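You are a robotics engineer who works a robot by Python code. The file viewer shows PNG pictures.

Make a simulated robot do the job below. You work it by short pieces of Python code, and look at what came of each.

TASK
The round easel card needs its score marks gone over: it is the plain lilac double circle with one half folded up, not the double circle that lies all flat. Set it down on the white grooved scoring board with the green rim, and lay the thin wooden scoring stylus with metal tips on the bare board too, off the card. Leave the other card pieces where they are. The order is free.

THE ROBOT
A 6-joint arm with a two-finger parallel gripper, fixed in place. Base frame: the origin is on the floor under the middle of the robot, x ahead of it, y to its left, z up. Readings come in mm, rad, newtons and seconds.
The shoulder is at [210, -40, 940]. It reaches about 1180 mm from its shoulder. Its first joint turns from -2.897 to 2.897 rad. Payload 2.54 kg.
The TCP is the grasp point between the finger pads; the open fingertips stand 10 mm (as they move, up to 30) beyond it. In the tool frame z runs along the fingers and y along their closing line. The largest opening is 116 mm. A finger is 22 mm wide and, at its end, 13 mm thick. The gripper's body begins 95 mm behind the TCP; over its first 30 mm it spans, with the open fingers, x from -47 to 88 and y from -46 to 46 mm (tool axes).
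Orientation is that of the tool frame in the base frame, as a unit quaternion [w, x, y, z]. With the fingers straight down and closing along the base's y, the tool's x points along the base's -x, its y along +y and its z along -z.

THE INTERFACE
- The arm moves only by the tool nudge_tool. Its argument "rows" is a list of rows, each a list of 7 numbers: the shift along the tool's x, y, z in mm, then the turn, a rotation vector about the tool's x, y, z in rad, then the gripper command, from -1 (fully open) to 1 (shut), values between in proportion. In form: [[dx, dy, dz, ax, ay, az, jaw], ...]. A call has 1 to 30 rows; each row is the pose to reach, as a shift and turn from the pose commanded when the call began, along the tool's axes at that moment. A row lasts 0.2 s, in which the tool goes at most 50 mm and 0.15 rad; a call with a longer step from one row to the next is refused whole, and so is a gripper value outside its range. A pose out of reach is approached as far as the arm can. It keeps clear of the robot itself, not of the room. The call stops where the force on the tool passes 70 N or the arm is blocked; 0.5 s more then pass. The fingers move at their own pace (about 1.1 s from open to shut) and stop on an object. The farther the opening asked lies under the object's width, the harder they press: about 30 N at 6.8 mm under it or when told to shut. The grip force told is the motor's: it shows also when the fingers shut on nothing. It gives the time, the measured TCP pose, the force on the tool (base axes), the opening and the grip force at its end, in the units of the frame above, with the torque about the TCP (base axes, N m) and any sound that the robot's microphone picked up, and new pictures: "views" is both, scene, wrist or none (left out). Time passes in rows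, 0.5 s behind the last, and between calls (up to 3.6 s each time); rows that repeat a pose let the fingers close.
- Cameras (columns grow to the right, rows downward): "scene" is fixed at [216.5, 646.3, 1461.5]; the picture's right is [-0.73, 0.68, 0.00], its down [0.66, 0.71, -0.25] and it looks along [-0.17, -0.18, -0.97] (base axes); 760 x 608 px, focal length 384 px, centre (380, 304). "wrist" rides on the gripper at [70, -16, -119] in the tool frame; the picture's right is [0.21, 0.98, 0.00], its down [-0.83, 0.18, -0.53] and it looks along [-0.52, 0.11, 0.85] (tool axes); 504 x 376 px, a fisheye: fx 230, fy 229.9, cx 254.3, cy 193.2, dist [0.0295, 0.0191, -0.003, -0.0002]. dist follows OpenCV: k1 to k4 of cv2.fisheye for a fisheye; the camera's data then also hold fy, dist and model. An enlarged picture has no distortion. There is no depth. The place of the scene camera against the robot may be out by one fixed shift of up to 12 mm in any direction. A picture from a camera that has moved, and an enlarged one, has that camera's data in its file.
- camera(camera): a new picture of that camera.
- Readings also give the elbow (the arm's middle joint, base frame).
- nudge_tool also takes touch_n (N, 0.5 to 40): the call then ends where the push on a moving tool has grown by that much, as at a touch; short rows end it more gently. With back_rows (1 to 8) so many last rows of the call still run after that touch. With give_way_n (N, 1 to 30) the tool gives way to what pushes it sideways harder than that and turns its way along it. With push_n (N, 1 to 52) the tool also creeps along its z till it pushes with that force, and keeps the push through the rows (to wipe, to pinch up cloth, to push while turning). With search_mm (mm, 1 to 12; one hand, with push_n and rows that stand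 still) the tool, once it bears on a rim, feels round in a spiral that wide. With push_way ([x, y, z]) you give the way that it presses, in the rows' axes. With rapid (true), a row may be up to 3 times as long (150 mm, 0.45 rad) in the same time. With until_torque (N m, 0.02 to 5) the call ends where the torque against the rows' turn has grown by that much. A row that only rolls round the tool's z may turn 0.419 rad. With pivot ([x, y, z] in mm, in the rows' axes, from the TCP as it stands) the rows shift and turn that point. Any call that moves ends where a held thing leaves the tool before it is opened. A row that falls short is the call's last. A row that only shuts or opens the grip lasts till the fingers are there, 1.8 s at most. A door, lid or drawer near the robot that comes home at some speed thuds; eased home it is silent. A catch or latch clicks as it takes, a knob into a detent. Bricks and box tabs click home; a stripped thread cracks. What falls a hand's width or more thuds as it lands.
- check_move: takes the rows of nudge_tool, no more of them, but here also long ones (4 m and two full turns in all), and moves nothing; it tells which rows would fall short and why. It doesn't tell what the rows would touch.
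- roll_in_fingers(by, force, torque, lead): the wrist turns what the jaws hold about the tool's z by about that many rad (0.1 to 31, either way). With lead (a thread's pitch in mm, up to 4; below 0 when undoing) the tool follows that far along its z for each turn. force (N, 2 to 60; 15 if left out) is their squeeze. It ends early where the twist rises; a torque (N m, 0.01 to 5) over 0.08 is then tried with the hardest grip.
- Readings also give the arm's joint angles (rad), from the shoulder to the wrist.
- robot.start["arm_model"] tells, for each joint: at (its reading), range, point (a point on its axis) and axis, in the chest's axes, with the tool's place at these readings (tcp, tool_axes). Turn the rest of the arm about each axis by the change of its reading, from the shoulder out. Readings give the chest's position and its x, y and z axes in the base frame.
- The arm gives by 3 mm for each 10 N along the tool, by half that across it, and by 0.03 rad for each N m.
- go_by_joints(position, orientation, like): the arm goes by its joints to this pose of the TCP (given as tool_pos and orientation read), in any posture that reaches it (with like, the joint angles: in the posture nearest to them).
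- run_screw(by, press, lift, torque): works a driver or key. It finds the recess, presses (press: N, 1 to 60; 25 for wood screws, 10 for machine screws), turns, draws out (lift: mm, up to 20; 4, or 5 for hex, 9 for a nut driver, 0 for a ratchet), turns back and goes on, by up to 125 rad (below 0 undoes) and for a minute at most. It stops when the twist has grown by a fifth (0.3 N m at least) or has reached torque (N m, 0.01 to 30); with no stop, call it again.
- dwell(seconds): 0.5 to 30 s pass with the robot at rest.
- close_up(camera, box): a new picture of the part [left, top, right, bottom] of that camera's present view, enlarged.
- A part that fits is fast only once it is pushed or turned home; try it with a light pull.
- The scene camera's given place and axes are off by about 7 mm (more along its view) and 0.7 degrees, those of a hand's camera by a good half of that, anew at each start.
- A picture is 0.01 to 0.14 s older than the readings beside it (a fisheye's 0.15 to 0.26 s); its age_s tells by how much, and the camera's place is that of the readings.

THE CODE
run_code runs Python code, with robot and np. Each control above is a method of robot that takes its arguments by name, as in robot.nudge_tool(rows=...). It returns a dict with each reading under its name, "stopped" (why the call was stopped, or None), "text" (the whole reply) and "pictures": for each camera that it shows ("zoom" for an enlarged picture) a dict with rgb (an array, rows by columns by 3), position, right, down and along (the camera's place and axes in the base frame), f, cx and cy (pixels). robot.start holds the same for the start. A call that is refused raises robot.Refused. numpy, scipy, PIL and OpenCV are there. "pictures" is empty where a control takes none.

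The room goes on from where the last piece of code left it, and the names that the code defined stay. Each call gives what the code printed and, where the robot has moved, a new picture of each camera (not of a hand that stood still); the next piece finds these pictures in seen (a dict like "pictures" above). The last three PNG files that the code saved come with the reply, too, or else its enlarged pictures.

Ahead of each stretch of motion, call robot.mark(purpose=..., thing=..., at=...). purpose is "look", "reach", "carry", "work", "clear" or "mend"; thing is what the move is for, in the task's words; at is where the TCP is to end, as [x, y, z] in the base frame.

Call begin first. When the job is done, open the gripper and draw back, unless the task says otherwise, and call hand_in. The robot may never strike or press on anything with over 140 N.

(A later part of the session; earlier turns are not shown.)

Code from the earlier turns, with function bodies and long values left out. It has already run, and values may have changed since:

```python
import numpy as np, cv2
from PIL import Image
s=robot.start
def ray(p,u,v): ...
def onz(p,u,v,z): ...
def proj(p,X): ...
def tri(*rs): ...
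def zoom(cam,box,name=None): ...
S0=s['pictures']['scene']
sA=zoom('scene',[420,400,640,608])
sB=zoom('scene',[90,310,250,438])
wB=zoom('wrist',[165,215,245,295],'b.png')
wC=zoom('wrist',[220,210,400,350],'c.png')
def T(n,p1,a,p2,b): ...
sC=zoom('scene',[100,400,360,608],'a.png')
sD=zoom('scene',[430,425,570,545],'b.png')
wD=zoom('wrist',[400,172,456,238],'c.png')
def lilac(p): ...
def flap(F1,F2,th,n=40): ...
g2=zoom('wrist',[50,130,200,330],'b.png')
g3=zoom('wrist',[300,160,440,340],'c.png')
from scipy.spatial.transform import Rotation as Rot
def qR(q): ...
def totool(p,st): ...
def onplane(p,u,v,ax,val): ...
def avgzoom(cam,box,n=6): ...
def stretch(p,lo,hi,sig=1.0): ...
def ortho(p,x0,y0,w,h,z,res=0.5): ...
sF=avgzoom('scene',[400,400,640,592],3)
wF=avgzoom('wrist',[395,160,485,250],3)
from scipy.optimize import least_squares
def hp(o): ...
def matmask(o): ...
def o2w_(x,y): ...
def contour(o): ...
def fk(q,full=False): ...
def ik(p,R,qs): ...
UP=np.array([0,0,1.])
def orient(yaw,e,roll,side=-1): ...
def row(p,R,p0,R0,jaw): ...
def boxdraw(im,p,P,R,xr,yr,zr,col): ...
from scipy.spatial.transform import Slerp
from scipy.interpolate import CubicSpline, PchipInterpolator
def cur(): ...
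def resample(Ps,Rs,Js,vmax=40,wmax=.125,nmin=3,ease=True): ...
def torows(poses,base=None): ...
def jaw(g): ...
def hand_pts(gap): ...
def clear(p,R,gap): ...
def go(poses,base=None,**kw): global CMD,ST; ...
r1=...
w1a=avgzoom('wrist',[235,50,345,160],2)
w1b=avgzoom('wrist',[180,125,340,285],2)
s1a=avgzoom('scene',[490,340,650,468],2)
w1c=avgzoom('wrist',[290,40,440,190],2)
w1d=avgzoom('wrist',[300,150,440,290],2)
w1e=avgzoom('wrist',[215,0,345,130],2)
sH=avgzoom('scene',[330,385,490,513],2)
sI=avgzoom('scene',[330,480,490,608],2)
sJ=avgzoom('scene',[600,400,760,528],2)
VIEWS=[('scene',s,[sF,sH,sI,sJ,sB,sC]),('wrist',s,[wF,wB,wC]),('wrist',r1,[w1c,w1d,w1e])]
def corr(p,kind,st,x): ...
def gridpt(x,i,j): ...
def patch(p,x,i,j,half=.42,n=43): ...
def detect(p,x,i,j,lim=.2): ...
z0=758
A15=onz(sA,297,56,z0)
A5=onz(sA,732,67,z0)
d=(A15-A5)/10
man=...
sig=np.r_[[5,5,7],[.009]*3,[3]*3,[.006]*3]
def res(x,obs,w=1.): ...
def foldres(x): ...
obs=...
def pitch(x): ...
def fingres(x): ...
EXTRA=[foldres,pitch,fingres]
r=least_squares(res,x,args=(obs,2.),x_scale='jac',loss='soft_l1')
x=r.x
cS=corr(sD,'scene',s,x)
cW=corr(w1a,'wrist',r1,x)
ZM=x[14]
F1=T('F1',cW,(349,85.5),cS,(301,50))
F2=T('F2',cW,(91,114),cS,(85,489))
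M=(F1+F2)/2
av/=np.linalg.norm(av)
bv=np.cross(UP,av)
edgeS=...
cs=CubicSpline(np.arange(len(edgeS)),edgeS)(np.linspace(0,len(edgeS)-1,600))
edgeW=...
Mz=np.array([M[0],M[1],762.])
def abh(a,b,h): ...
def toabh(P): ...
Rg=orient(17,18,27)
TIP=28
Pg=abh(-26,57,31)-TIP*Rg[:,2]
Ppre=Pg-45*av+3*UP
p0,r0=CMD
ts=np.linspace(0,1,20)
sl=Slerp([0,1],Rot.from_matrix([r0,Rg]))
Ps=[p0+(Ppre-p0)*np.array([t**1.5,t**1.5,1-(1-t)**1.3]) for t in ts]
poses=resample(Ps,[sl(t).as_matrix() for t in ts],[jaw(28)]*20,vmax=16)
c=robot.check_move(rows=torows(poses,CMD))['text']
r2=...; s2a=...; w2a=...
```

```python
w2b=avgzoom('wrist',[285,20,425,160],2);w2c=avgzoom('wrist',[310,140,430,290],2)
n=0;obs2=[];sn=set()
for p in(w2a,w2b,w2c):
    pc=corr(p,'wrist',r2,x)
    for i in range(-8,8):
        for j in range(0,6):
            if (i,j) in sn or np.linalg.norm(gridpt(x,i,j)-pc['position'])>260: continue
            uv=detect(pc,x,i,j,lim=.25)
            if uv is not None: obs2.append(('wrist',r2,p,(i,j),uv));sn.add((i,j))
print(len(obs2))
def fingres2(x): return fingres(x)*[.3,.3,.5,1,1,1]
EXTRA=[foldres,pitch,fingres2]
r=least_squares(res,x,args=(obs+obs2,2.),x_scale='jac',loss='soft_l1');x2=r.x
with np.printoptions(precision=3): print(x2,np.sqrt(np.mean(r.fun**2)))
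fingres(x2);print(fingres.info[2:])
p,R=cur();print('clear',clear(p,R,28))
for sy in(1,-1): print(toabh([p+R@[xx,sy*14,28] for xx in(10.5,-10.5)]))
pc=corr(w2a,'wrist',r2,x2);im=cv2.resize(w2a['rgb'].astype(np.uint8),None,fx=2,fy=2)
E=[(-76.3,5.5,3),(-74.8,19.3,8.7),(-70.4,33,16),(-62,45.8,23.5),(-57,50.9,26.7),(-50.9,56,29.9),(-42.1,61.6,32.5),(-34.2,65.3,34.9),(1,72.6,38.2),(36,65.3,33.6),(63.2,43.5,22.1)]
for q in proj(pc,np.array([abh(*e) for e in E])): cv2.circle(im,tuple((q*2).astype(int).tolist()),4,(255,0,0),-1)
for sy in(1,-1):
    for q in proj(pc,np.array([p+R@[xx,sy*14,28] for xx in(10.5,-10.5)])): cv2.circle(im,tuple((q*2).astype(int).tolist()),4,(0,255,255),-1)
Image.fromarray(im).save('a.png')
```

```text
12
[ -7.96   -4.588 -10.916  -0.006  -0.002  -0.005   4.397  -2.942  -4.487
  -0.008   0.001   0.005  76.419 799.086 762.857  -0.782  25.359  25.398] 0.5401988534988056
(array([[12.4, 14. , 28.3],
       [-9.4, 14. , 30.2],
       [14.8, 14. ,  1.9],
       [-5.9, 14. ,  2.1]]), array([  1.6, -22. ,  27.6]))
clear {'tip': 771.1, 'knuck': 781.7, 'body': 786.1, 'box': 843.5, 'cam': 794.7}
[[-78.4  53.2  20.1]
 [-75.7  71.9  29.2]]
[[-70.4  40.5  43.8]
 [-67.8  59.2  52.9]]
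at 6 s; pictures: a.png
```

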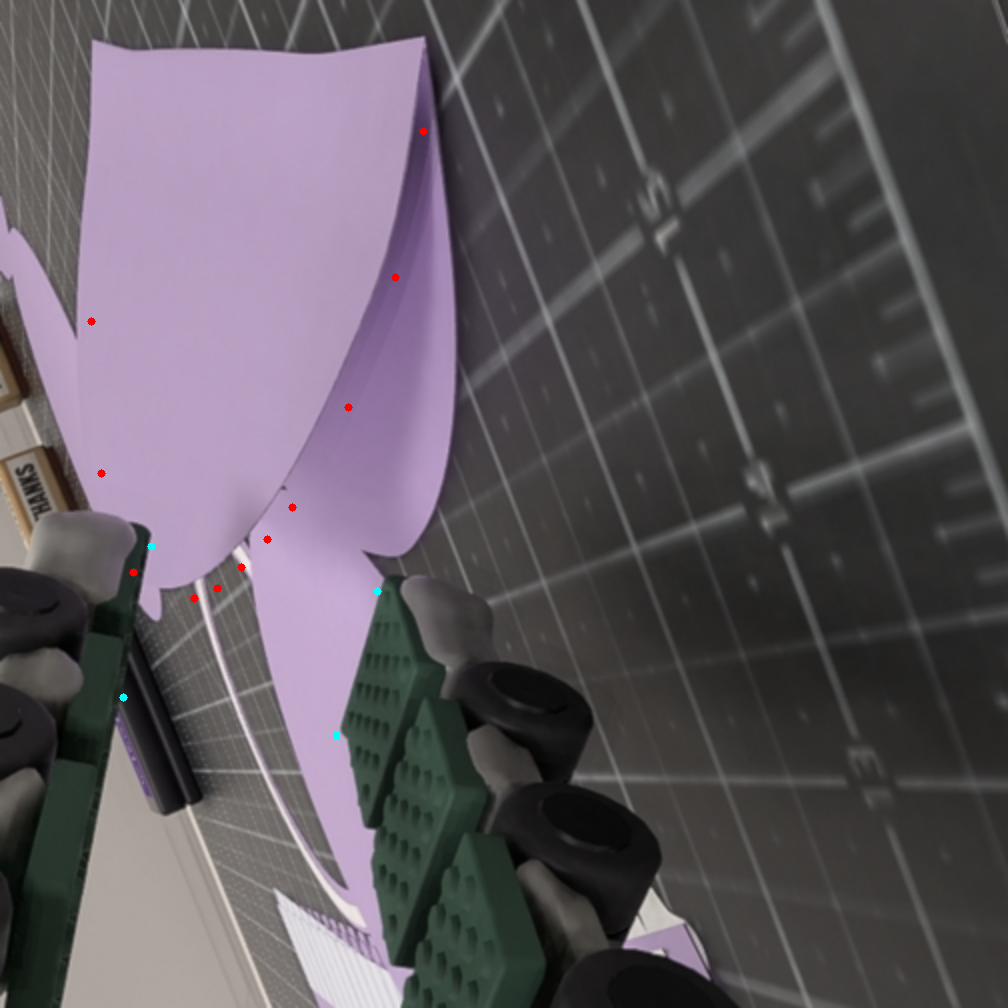

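```python
xg=x.copy()
def withpose(p,d):
    q=dict(p);dR=Rot.from_rotvec(d[3:]).as_matrix();q['position']=np.array(p['position'])+d[:3]
    for k in('right','down','along'): q[k]=dR@np.array(p[k])
    return q
def pnp(kind,st,ps,d=None,rng=260,ir=range(-10,10),jr=range(0,9)):
    d=np.zeros(6) if d is None else d
    for it in range(3):
        ob=[];sn=set()
        for p in ps:
            pc=withpose(corr(p,kind,st,xg),d)
            for i in ir:
                for j in jr:
                    if (i,j) in sn or np.linalg.norm(gridpt(xg,i,j)-pc['position'])>rng: continue
                    uv=detect(pc,xg,i,j,lim=.25)
                    if uv is not None: ob.append((p,(i,j),uv));sn.add((i,j))
        def f(d):
            r=[d/np.array([5,5,5,.02,.02,.02])]
            for p,ij,uv in ob:
                o,dd=ray(withpose(corr(p,kind,st,xg),d),*uv);X=gridpt(xg,*ij)-o;r.append(np.cross(X/np.linalg.norm(X),dd)/.0007)
            return np.concatenate(r)
        rr=least_squares(f,d,loss='soft_l1',x_scale='jac');d=rr.x
    with np.printoptions(precision=3): print(len(ob),d,np.sqrt(np.mean(rr.fun**2)))
    return d
d1=pnp('wrist',r1,[w1c,w1d,w1e],rng=330);d2=pnp('wrist',r2,[w2a,w2b,w2c])
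c1=withpose(corr(w1a,'wrist',r1,xg),d1);c2=withpose(corr(w2a,'wrist',r2,xg),d2);cS=corr(sD,'scene',s,xg);cS2=corr(s2a,'scene',s,xg)
print(toabh(T('F1',c2,(426/2,37/2),cS,(301,50))),toabh(T('F2',c2,(92/2,40/2),cS,(85,489))))
for uv in np.array([(400,200),(360,330),(322,415),(283,484),(250,529),(220,562),(190,583)])/2:
    ro=ray(c2,*uv);cand=[tri(ro,ray(cS,*q)) for q in cs];e=np.array([c[1][0] for c in cand])
    js=[j for j in range(1,599) if e[j]<.6 and e[j]<=e[j-1] and e[j]<=e[j+1]]
    print(uv*2,[toabh(cand[j][0]) for j in js][:1])
s2b=avgzoom('scene',[502,432,552,472],3);Image.fromarray(np.clip((s2b['rgb']/255)**.8*255,0,255).astype(np.uint8)).save('a.png')
# fingertips, with the camera-to-finger geometry from the known gap and pad width
p,R=cur()
ct=totool(corr(w2a,'wrist',r2,xg),r2)
for nm,uv,yy in(('low near',(390,577),14),('low far',(342,730),14),('up near',(150,530),-14)):
    q=onplane(ct,uv[0]/2,uv[1]/2,1,yy);dist=np.linalg.norm(q-ct['position']);o,dd=ray(c2,uv[0]/2,uv[1]/2);print(nm,q,toabh(o+dd*dist),proj(corr(s2b,'scene',s,xg),o+dd*dist))
```

```text
38 [-0.176  0.039 -0.162  0.001 -0.    -0.001] 0.3371289831523996
13 [ 0.991 -0.251 -1.385  0.     0.001  0.008] 4.526439182750942
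F1 [118.  800.  762.9] [0. 0.]
F2 [265.5 842.8 762.9] [0.2 0.2]
[-76.8   0.1   0.9] [76.8  0.3  0.9]
[400. 200.] [array([-75.6,  14.4,   6.4])]
[360. 330.] [array([-72.7,  27. ,  12.8])]
[322. 415.] [array([-68.7,  36.2,  18.2])]
[283. 484.] [array([-62.7,  44.9,  23.3])]
[250. 529.] [array([-56.2,  51.7,  27.5])]
[220. 562.] [array([-47.6,  58.4,  30.9])]
[190. 583.] [array([-35.8,  65. ,  33.8])]
low near [12.9 14.  21.8] [-84.2  51.5  19.5] [[237.  248.1]]
low far [-8.9 14.  23.5] [-80.   71.   28.5] [[417.1 393.7]]
up near [ 12.8 -14.   22. ] [-76.   39.   43.2] [[171.2 280.9]]
at 6 s; pictures: a.png
```

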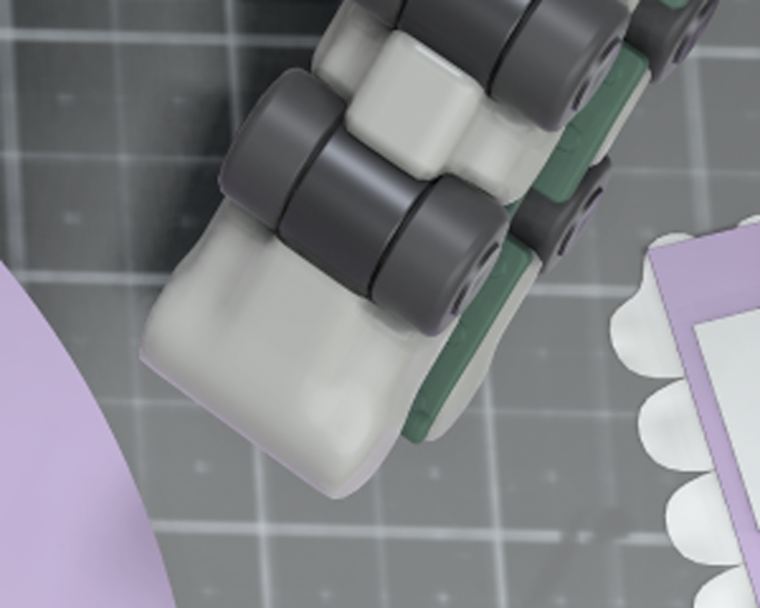

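```python
print(toabh(T('lowfar',c2,(342/2,730/2),corr(s2b,'scene',s,xg),(416,443))))
p0,r0=CMD
poses=[(p0+a*av-h*UP+.5*bv,r0,jaw(28)) for a,h in((4,2),(10,4),(18,5),(28,5),(38,5),(45,5),(48,5))]
r3=go(poses,base=CMD,touch_n=4,views='both')
p,R=cur();print(clear(p,R,28),toabh(p+28*R[:,2]))
def big(p,name,g=.8,f=2): Image.fromarray(cv2.resize(np.clip((p['rgb']/255)**g*255,0,255).astype(np.uint8),None,fx=f,fy=f,interpolation=cv2.INTER_CUBIC)).save(name)
w3a=avgzoom('wrist',[200,80,350,230],1);big(w3a,'a.png')
s3a=avgzoom('scene',[430,390,630,550],1);big(s3a,'b.png',1,1)
```

```text
lowfar [ 98.6 870.9 789.4] [0.2 0.2]
[-75.6  73.6  27.4]
time: 8.8
tool_pos: [127.0, 859.6, 801.3]
orientation: [0.541, -0.519, 0.621, -0.228]
ft_force: [0.4, -0.7, 0.4]
torque: [0.03, 0.02, -0.01]
finger_gap: 28.0
gripper_force: 0.0
joint angles: [-1.923, 1.312, 0.0, 2.028, -1.255, 1.623, 0.494]
elbow: [62.7, 363.9, 1052.6]
joints allow a turn about the tool's z of: [2.443, -3.491]
chest position: [209.8, 2.8, 939.7]
chest axes: [[1.0, 0.0, -0.0002], [0.0, 1.0, -0.0024], [0.0002, 0.0024, 1.0]]
err [-1.2 -2.7  1.6] [ 0.2  0.2 -0. ]
{'tip': 765.2, 'knuck': 775.8, 'body': 780.2, 'box': 837.6, 'cam': 788.8} [-24.9  55.3  30.6]
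at 9 s; pictures: scene, wrist, a.png, b.png
```

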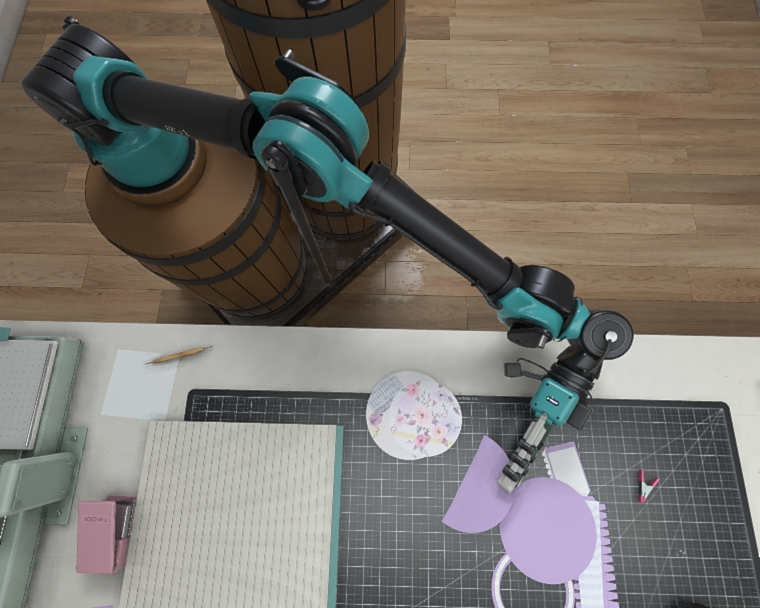

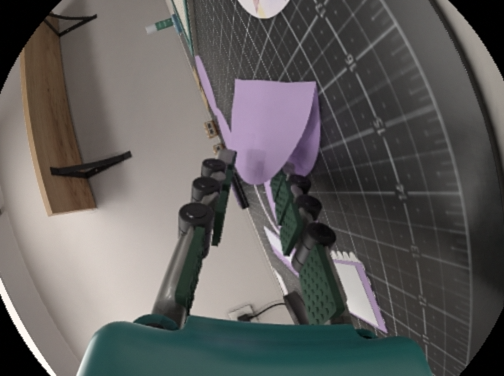

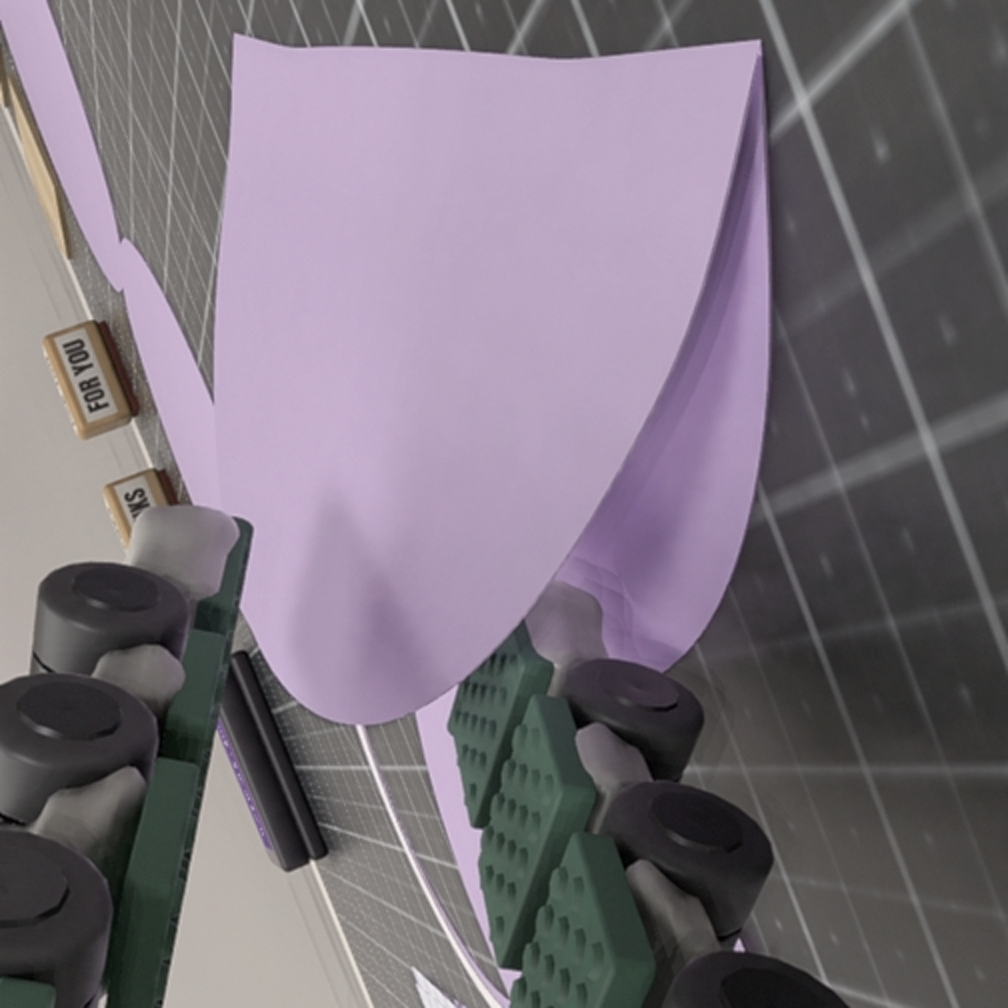

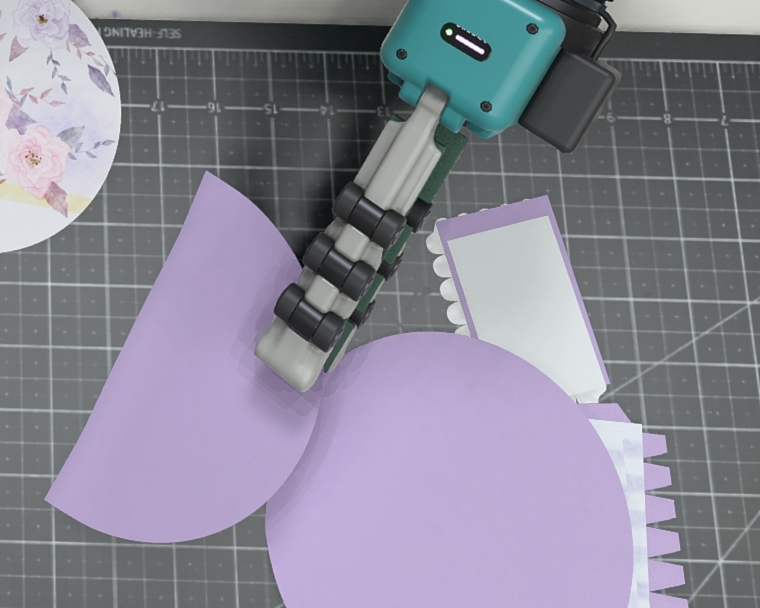

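```python
p0,r0=CMD
poses=[(p0+a*av+h*UP,r0,j) for a,h,j in((2,0,jaw(20)),(4,1,jaw(12)),(4,3,jaw(4)),(4,6,1),(4,8,1),(4,8,1),(4,8,1))]
r4=go(poses,base=CMD,views='both')
w4a=avgzoom('wrist',[170,50,370,250],1);big(w4a,'a.png')
s4a=avgzoom('scene',[420,400,670,600],1);big(s4a,'b.png',1,1)
```

```text
time: 10.6
tool_pos: [130.4, 861.9, 809.1]
orientation: [0.54, -0.52, 0.621, -0.23]
ft_force: [-0.9, 0.9, 1.0]
mean force: [0.19, 0.44, -0.24]
torque: [0.04, -0.02, 0.02]
finger_gap: 3.0
gripper_force: 35.1
joint angles: [-1.918, 1.304, 0.0, 2.016, -1.255, 1.62, 0.49]
elbow: [63.9, 362.9, 1058.4]
joints allow a turn about the tool's z of: [2.443, -3.491]
chest position: [209.8, 2.8, 939.6]
chest axes: [[1.0, 0.0, -0.0002], [0.0, 1.0, -0.0024], [0.0002, 0.0024, 1.0]]
err [-1.7 -1.5  1.4] [-0.1  0.1 -0.1]
at 11 s; pictures: scene, wrist, a.png, b.png
```

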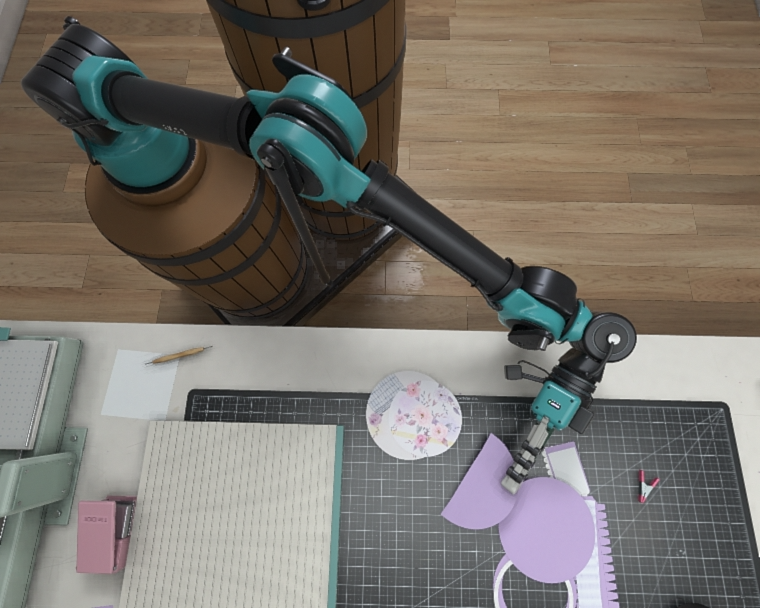

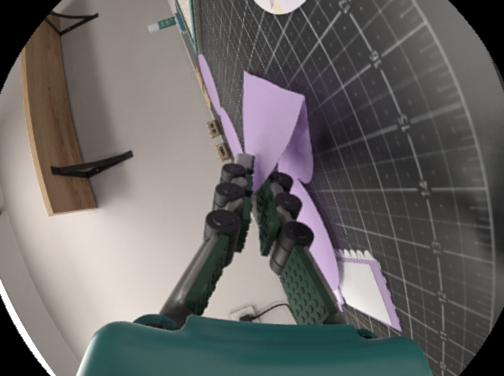

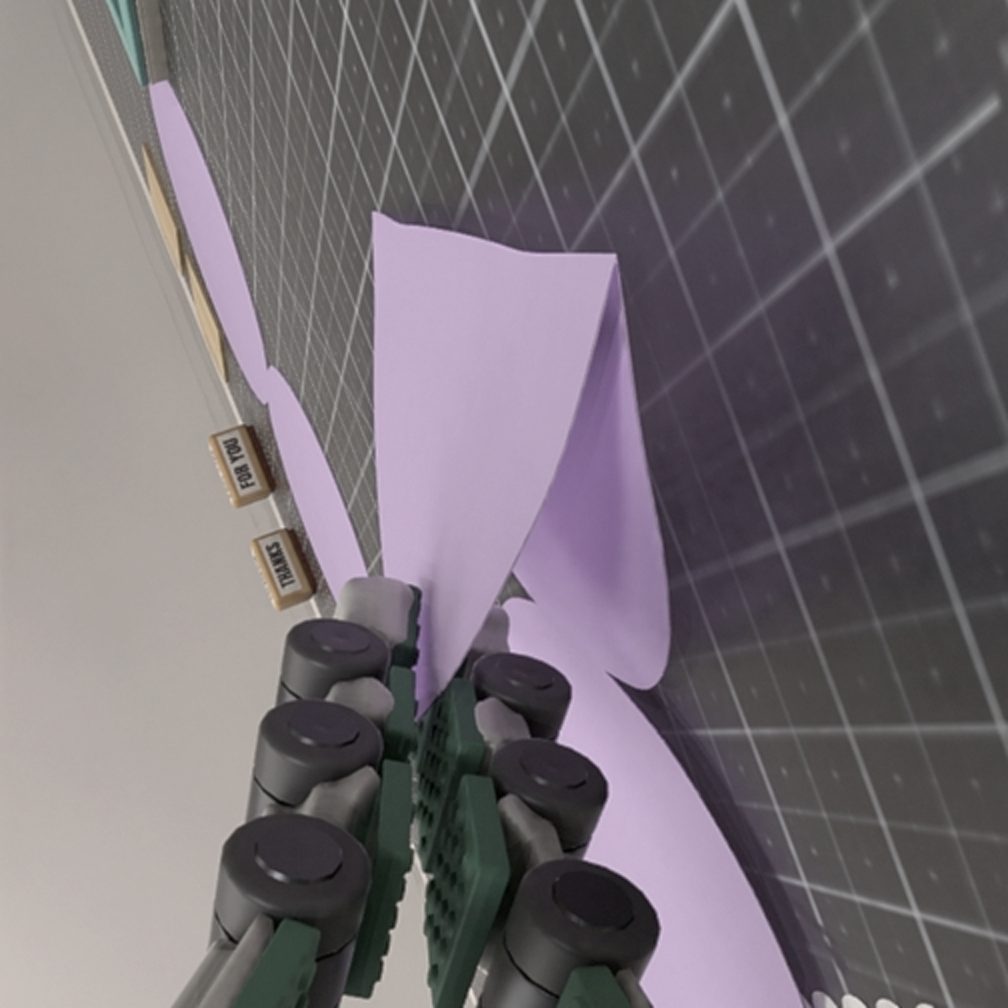

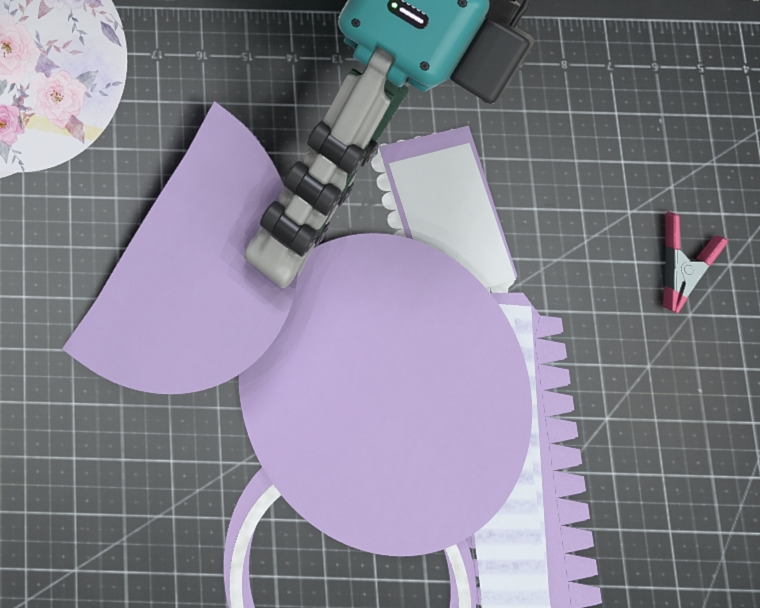

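```python
robot.mark(purpose='carry',thing='round easel card',at=[500.,560.,815.])
p0,r0=CMD
poses=[(p0+h*UP,r0,1) for h in(5,14,28,45,63,81,98,112,120)]
print(robot.check_move(rows=torows(poses,CMD))['text'])
r5=go(poses,base=CMD,views='both')
w5a=avgzoom('wrist',[170,50,420,300],1);big(w5a,'a.png')
s5a=avgzoom('scene',[420,400,680,608],1);big(s5a,'b.png',1,1)
```

```text
every row is in reach
time: 13.4
tool_pos: [128.1, 863.0, 908.7]
orientation: [0.54, -0.521, 0.621, -0.229]
ft_force: [-1.4, 1.0, -1.9]
torque: [0.01, -0.12, -0.09]
finger_gap: 4.5
gripper_force: 28.2
joint angles: [-1.922, 1.18, 0.0, 1.885, -1.253, 1.621, 0.49]
elbow: [67.1, 343.1, 1107.9]
joints allow a turn about the tool's z of: [2.443, -3.491]
chest position: [209.7, 2.8, 939.7]
chest axes: [[1.0, 0.0, -0.0001], [0.0, 1.0, -0.0024], [0.0001, 0.0024, 1.0]]
stopped in row 9: the held thing left the tool; the commanded pose is now the measured one
err [ -4.   -0.4 -19. ] [-0.   0.2  0. ]
at 14 s; pictures: scene, wrist, a.png, b.png
```

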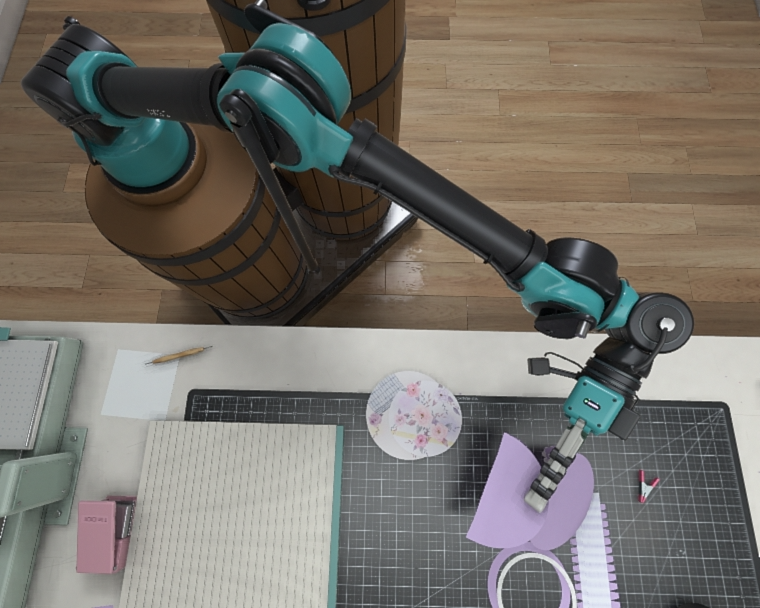

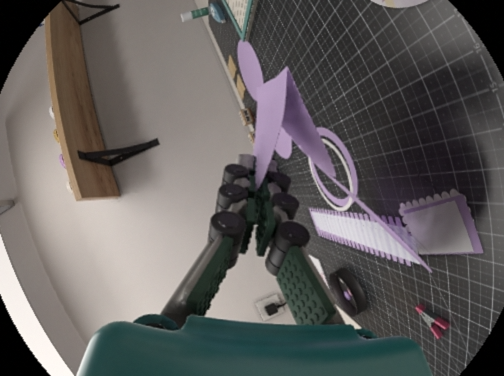

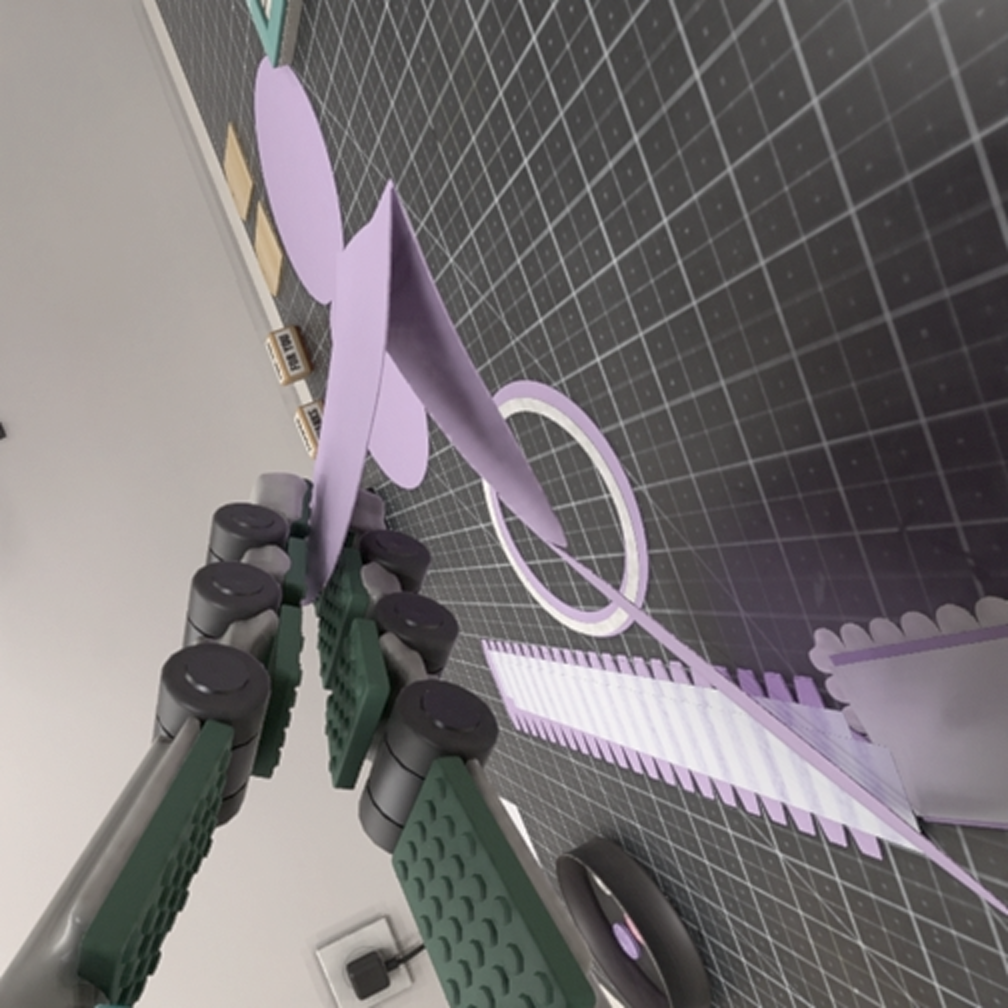

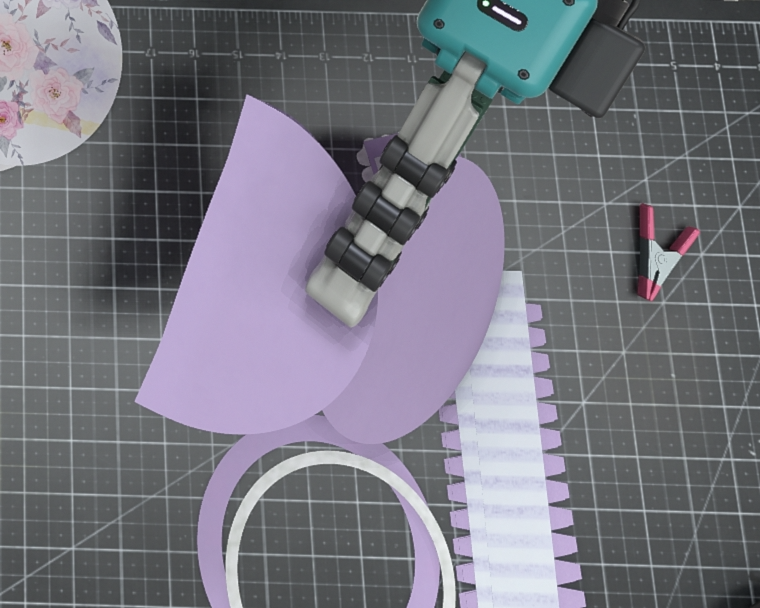

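```python
CMD=cur()
w5b=avgzoom('wrist',[225,130,305,210],1);big(w5b,'a.png',.7)
w5c=avgzoom('wrist',[330,160,490,320],1);big(w5c,'b.png',.8)
s5b=avgzoom('scene',[460,420,640,564],1);big(s5b,'c.png',1,1)
cw=corr(w5a,'wrist',r5,xg);cs5=corr(s5a,'scene',s,xg)
f1=T('F1',cw,(390/2,182/2),cs5,(247,95));f2=T('F2',cw,(343/2,250/2),cs5,(135,401))
p,R=cur();print(toabh(f1),toabh(f2),toabh(p+28*R[:,2]),np.linalg.norm(f1-f2))
print('in tool',R.T@(f1-p),R.T@(f2-p))
p3,R3=np.array(r3['tool_pos'])+4*av,qR(r3['orientation']);print('before',R3.T@(F1-p3),R3.T@(F2-p3))
```

```text
F1 [112.7 788.7 892.8] [1.1 1.1]
F2 [248.2 855.3 846.8] [0.3 0.3]
[-85.   -9.3 130.8] [63.7 17.  84.8] [-22.9  58.2 137.9] 157.85459529893174
in tool [ 71.4  -6.6 -29.7] [ 48.6   1.7 126.3]
before [ 69.2  15.6 -16.8] [ 49.6 -27.9 129.1]
at 19 s; pictures: a.png, b.png, c.png
```

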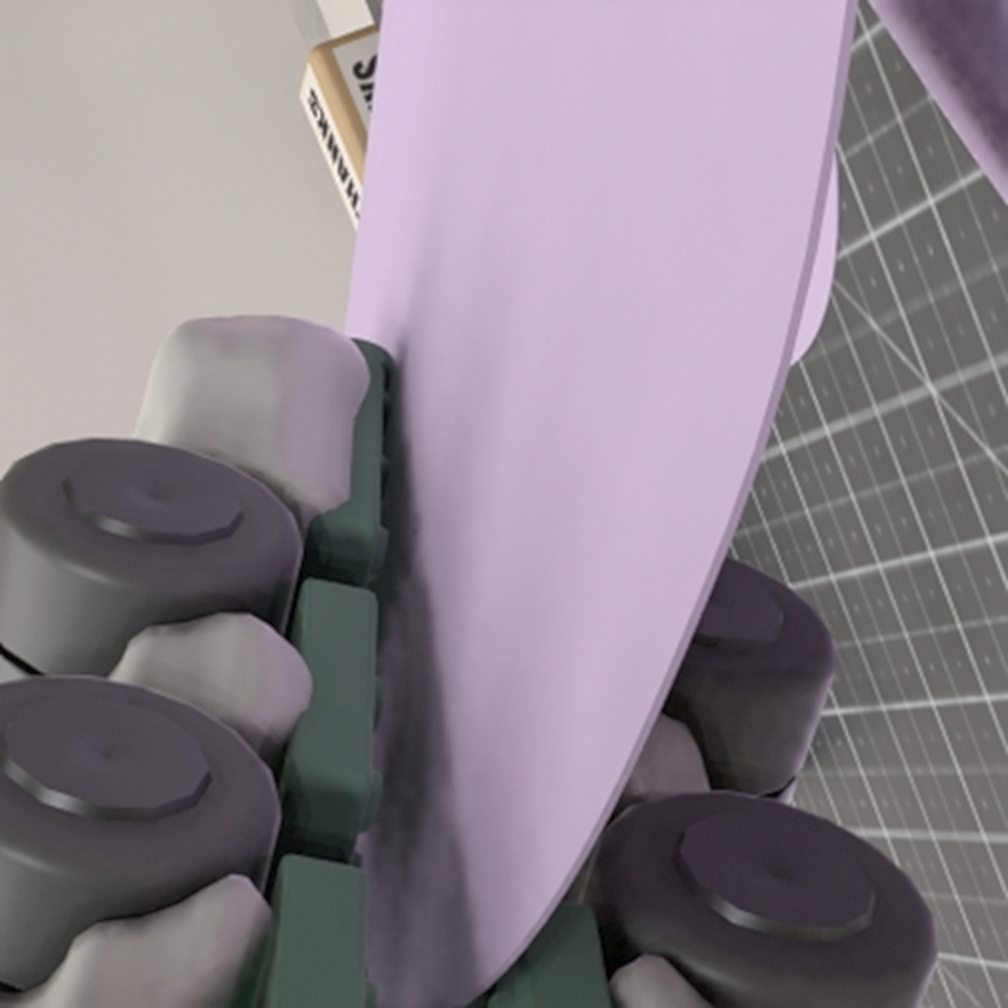

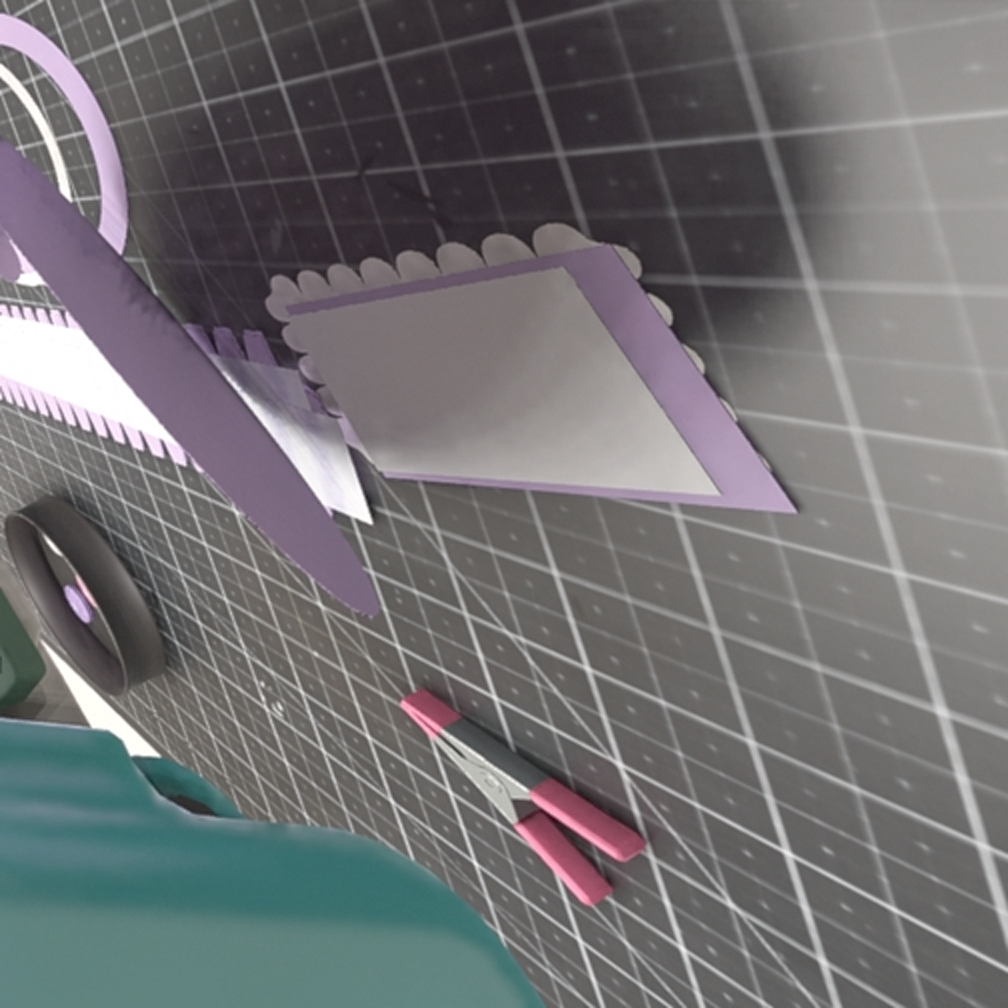

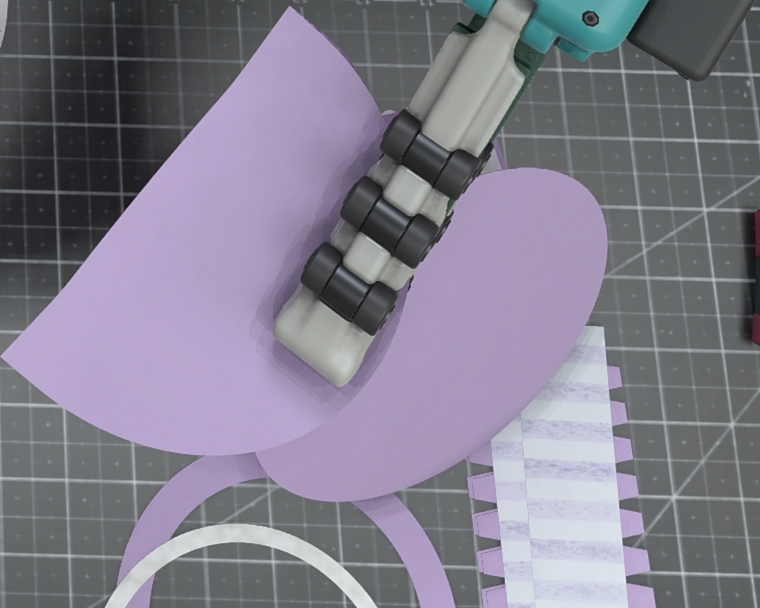

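```python
Sa=robot.camera(camera='scene')['pictures']['scene'];Wa=robot.camera(camera='wrist')['pictures']['wrist']
p0,r0=CMD
poses=[(p0+h*UP,r0,1) for h in(6,18,35,53,70,82,88)]
r6=go(poses,base=CMD,views='both')
crop=lambda im:cv2.resize(im[380:608,420:700],None,fx=2,fy=2,interpolation=cv2.INTER_CUBIC)
Image.fromarray(np.vstack([np.hstack([crop(S0['rgb']),crop(r5['pictures']['scene']['rgb'])]),np.hstack([crop(Sa['rgb']),crop(r6['pictures']['scene']['rgb'])])])).save('a.png')
Image.fromarray(np.hstack([Wa['rgb'],r6['pictures']['wrist']['rgb']])).save('b.png')
```

```text
time: 26.4
tool_pos: [129.1, 865.7, 996.6]
orientation: [0.54, -0.52, 0.621, -0.23]
ft_force: [-2.5, -1.1, -1.3]
torque: [-0.03, 0.08, -0.01]
finger_gap: 0.9
gripper_force: 25.7
joint angles: [-1.92, 1.11, 0.0, 1.731, -1.253, 1.621, 0.49]
elbow: [75.7, 336.3, 1136.4]
joints allow a turn about the tool's z of: [2.443, -3.491]
chest position: [209.7, 2.7, 939.7]
chest axes: [[1.0, 0.0, -0.0001], [0.0, 1.0, -0.0023], [0.0001, 0.0023, 1.0]]
err [ 1.   2.7 -0.1] [-0.  -0.1 -0.1]
at 26 s; pictures: scene, wrist, a.png, b.png
```

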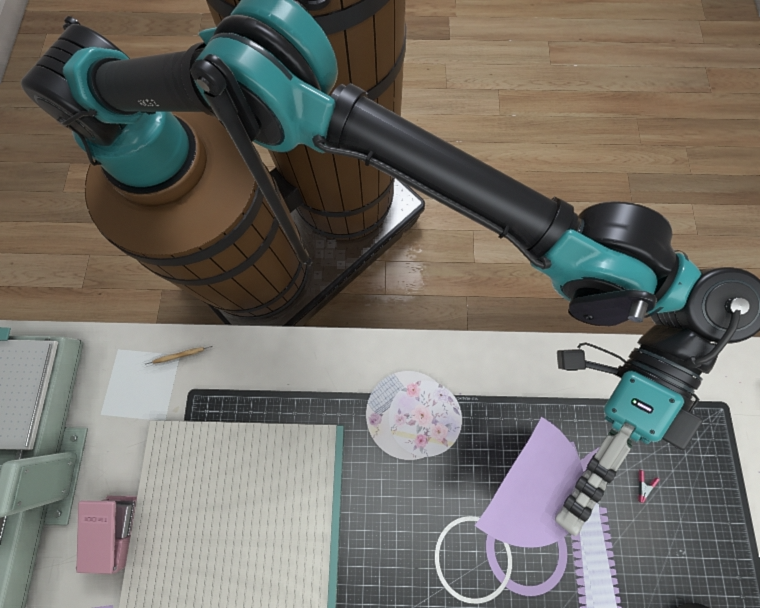

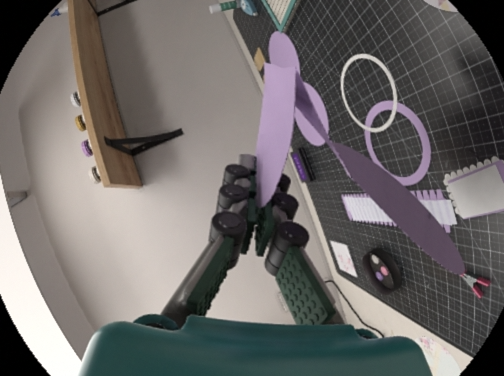

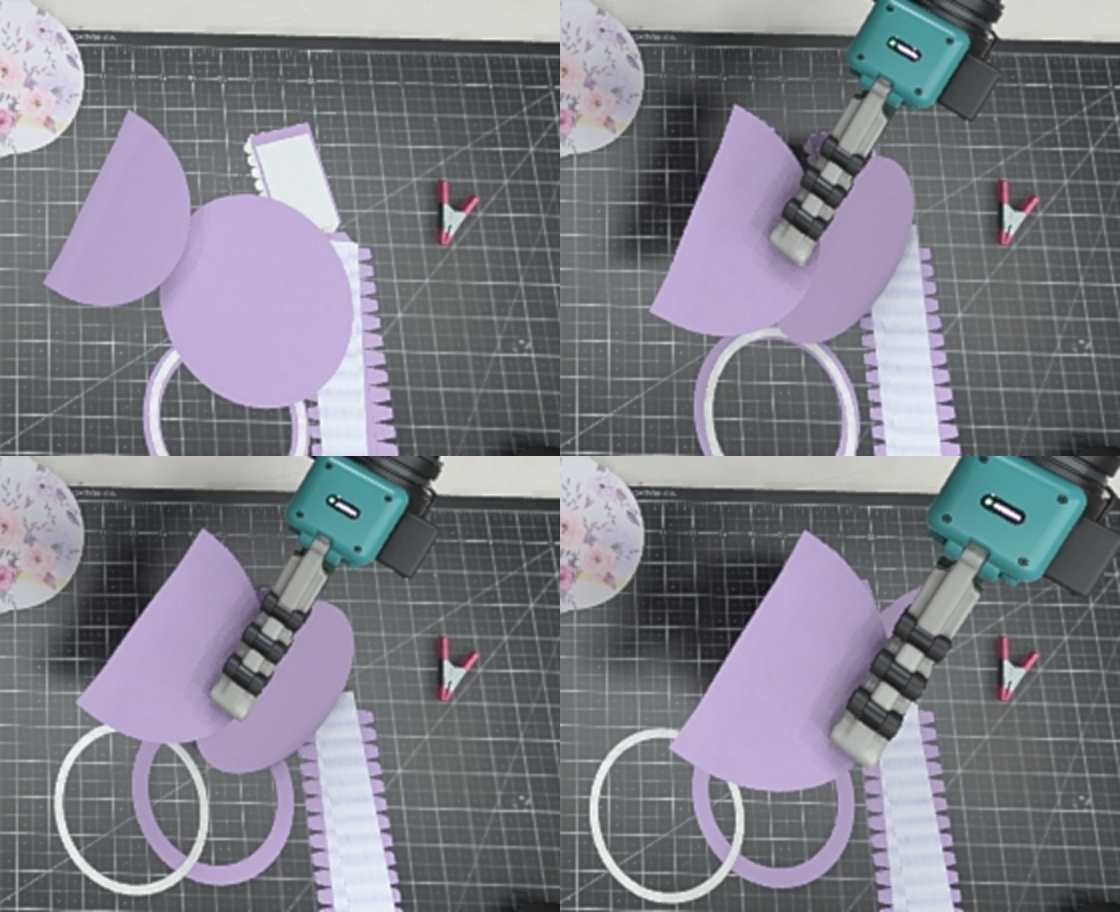

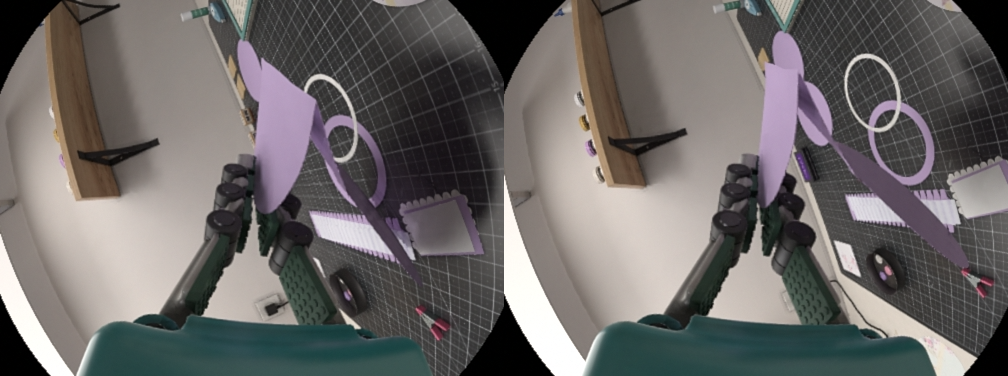

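```python
cS0=corr(S0,'scene',s,xg);ZB=772.
B1=onz(corr(sC,'scene',s,xg),146,61,ZB);B2=onz(corr(sC,'scene',s,xg),713,74,ZB+2);B2[2]=ZB
Uv=(B1-B2)/np.linalg.norm(B1-B2);Vv=np.cross(UP,Uv);print(B1,B2,np.linalg.norm(B1-B2),np.degrees(np.arctan2(Uv[1],Uv[0])))
def UV(u,v,h=0): return B2+u*Uv+v*Vv+h*UP
def toUV(P): P=np.array(P)-B2;return np.stack([P@Uv,P@Vv,P@UP],-1)
cw=corr(r6['pictures']['wrist'],'wrist',r6,xg)
f1=T('F1',cw,(295,68),cS0,(542,418));f2=T('F2',cw,(266,63),cS0,(476,526));p0,r0=CMD
print(toabh(f1),toabh(f2),toabh(p0+28*r0[:,2]))
Rz=Rot.from_rotvec([0,0,np.radians(26)]).as_matrix();Rp=Rz@r0
tipP=UV(218,168,40);Pp=tipP-28*Rp[:,2];bP=Rz@bv
way=[(p0,r0),(p0+(Pp+55*bP-p0)*[.55,.55,0]-5*UP,Rot.from_rotvec([0,0,np.radians(16)]).as_matrix()@r0),(Pp+58*bP+150*UP,Rp),(Pp+48*bP+110*UP,Rp),(Pp+22*bP+60*UP,Rp),(Pp+6*bP+22*UP,Rp),(Pp,Rp)]
tt=np.r_[0,np.cumsum([np.linalg.norm(way[i+1][0]-way[i][0])*(1 if i<2 else 1.7) for i in range(len(way)-1)])]
pc=PchipInterpolator(tt,[w[0] for w in way]);sl=Slerp(tt,Rot.from_matrix([w[1] for w in way]))
n=22;v=np.ones(n);v[:2]=(.35,.7);v[-3:]=(.7,.5,.3);tq=np.minimum(np.cumsum(v)/v.sum()*tt[-1],tt[-1])
poses=[(pc(t),sl(t).as_matrix(),1) for t in tq]
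print(Pp,clear(Pp,Rp,3),max(np.linalg.norm(poses[i+1][0]-poses[i][0]) for i in range(n-1)))
c=robot.check_move(rows=torows(poses,CMD))['text'];print(c)
if 'every row' in c:
    robot.mark(purpose='carry',thing='round easel card',at=[float(v) for v in Pp])
    r7=go(poses,base=CMD,views='both')
```

```text
[513.6 392.6 772. ] [279.5 624.6 772. ] 329.59831801997854 -44.74212930697634
F1 [ 86.1 782.5 987.2] [0.1 0.1]
F2 [225.1 824.  937.5] [0.3 0.3]
[-112.2   -7.8  225.2] [ 32.8  -6.6 175.5] [-22.9  58.2 225.9]
[533.1 572.3 820.8] {'tip': 795.2, 'knuck': 805.9, 'body': 799.9, 'box': 857.1, 'cam': 808.8} 45.868596014132706
every row is in reach
time: 34.8
tool_pos: [533.4, 576.5, 834.5]
orientation: [-0.579, 0.646, -0.486, 0.104]
ft_force: [0.0, -0.5, -0.5]
torque: [-0.02, 0.01, -0.01]
finger_gap: 1.9
gripper_force: 26.7
joint angles: [-1.25, 0.661, 0.0, 2.866, -0.976, 0.581, -0.047]
elbow: [298.1, 218.8, 1291.7]
joints allow a turn about the tool's z of: [2.967, -2.967]
chest position: [210.9, 0.2, 938.6]
chest axes: [[1.0, -0.0001, -0.0006], [0.0001, 1.0, -0.0013], [0.0006, 0.0013, 1.0]]
stopped in row 22: the held thing left the tool; the commanded pose is now the measured one
err [ 0.3  4.2 13.7] [ 0.  -0.4 -0.1]
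at 35 s; pictures: scene, wrist
```

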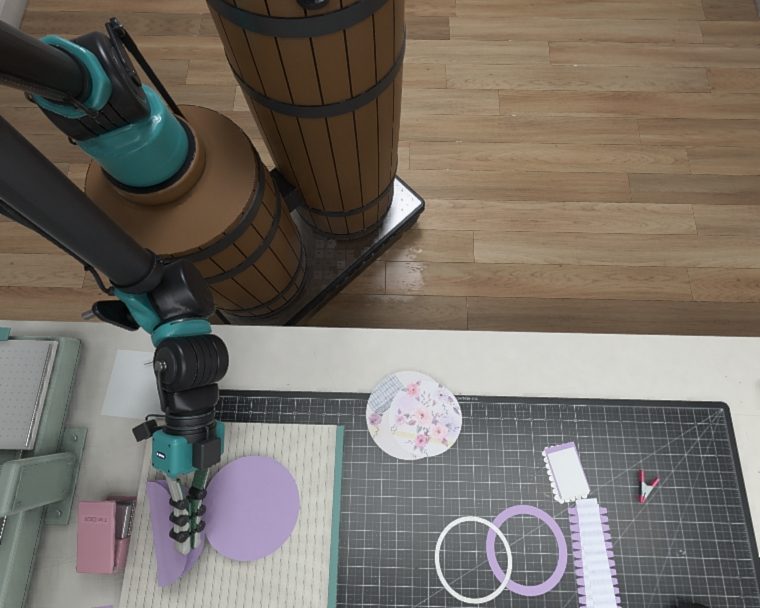

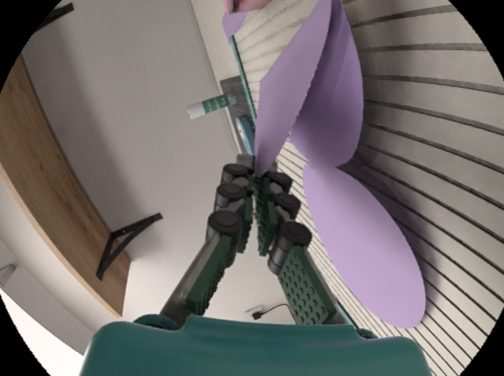

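```python
CMD=cur();p0,r0=CMD
robot.mark(purpose='clear',thing='round easel card',at=[float(v) for v in p0-17*UP])
poses=[(p0-h*UP,r0,j) for h,j in((5,1),(11,1),(15,jaw(8)),(17,jaw(18)),(17,jaw(28)),(17,jaw(28)),(17,jaw(28)))]
r8=go(poses,base=CMD,views='both')
p,R=cur();print(clear(p,R,28),toUV(p+28*R[:,2]))
w8=avgzoom('wrist',[190,0,440,250],1);big(w8,'a.png')
s8=avgzoom('scene',[100,400,360,608],1);big(s8,'b.png',1,1)
```

```text
time: 36.6
tool_pos: [533.3, 577.2, 817.1]
orientation: [-0.58, 0.647, -0.485, 0.103]
ft_force: [0.4, -0.4, 0.4]
mean force: [-0.03, 0.04, -0.31]
torque: [0.03, -0.02, 0.01]
finger_gap: 28.0
gripper_force: 0.0
joint angles: [-1.248, 0.71, 0.0, 2.908, -0.977, 0.579, -0.047]
elbow: [302.6, 237.1, 1279.7]
joints allow a turn about the tool's z of: [2.967, -2.967]
chest position: [211.0, 0.4, 938.6]
chest axes: [[1.0, 0.0, -0.0006], [0.0, 1.0, -0.0014], [0.0006, 0.0014, 1.0]]
err [-0.1  0.7 -0.4] [ 0.1 -0.   0.2]
{'tip': 781.1, 'knuck': 791.3, 'body': 795.6, 'box': 852.6, 'cam': 804.7} [214.7 171.7  36.5]
at 37 s; pictures: scene, wrist, a.png, b.png
```

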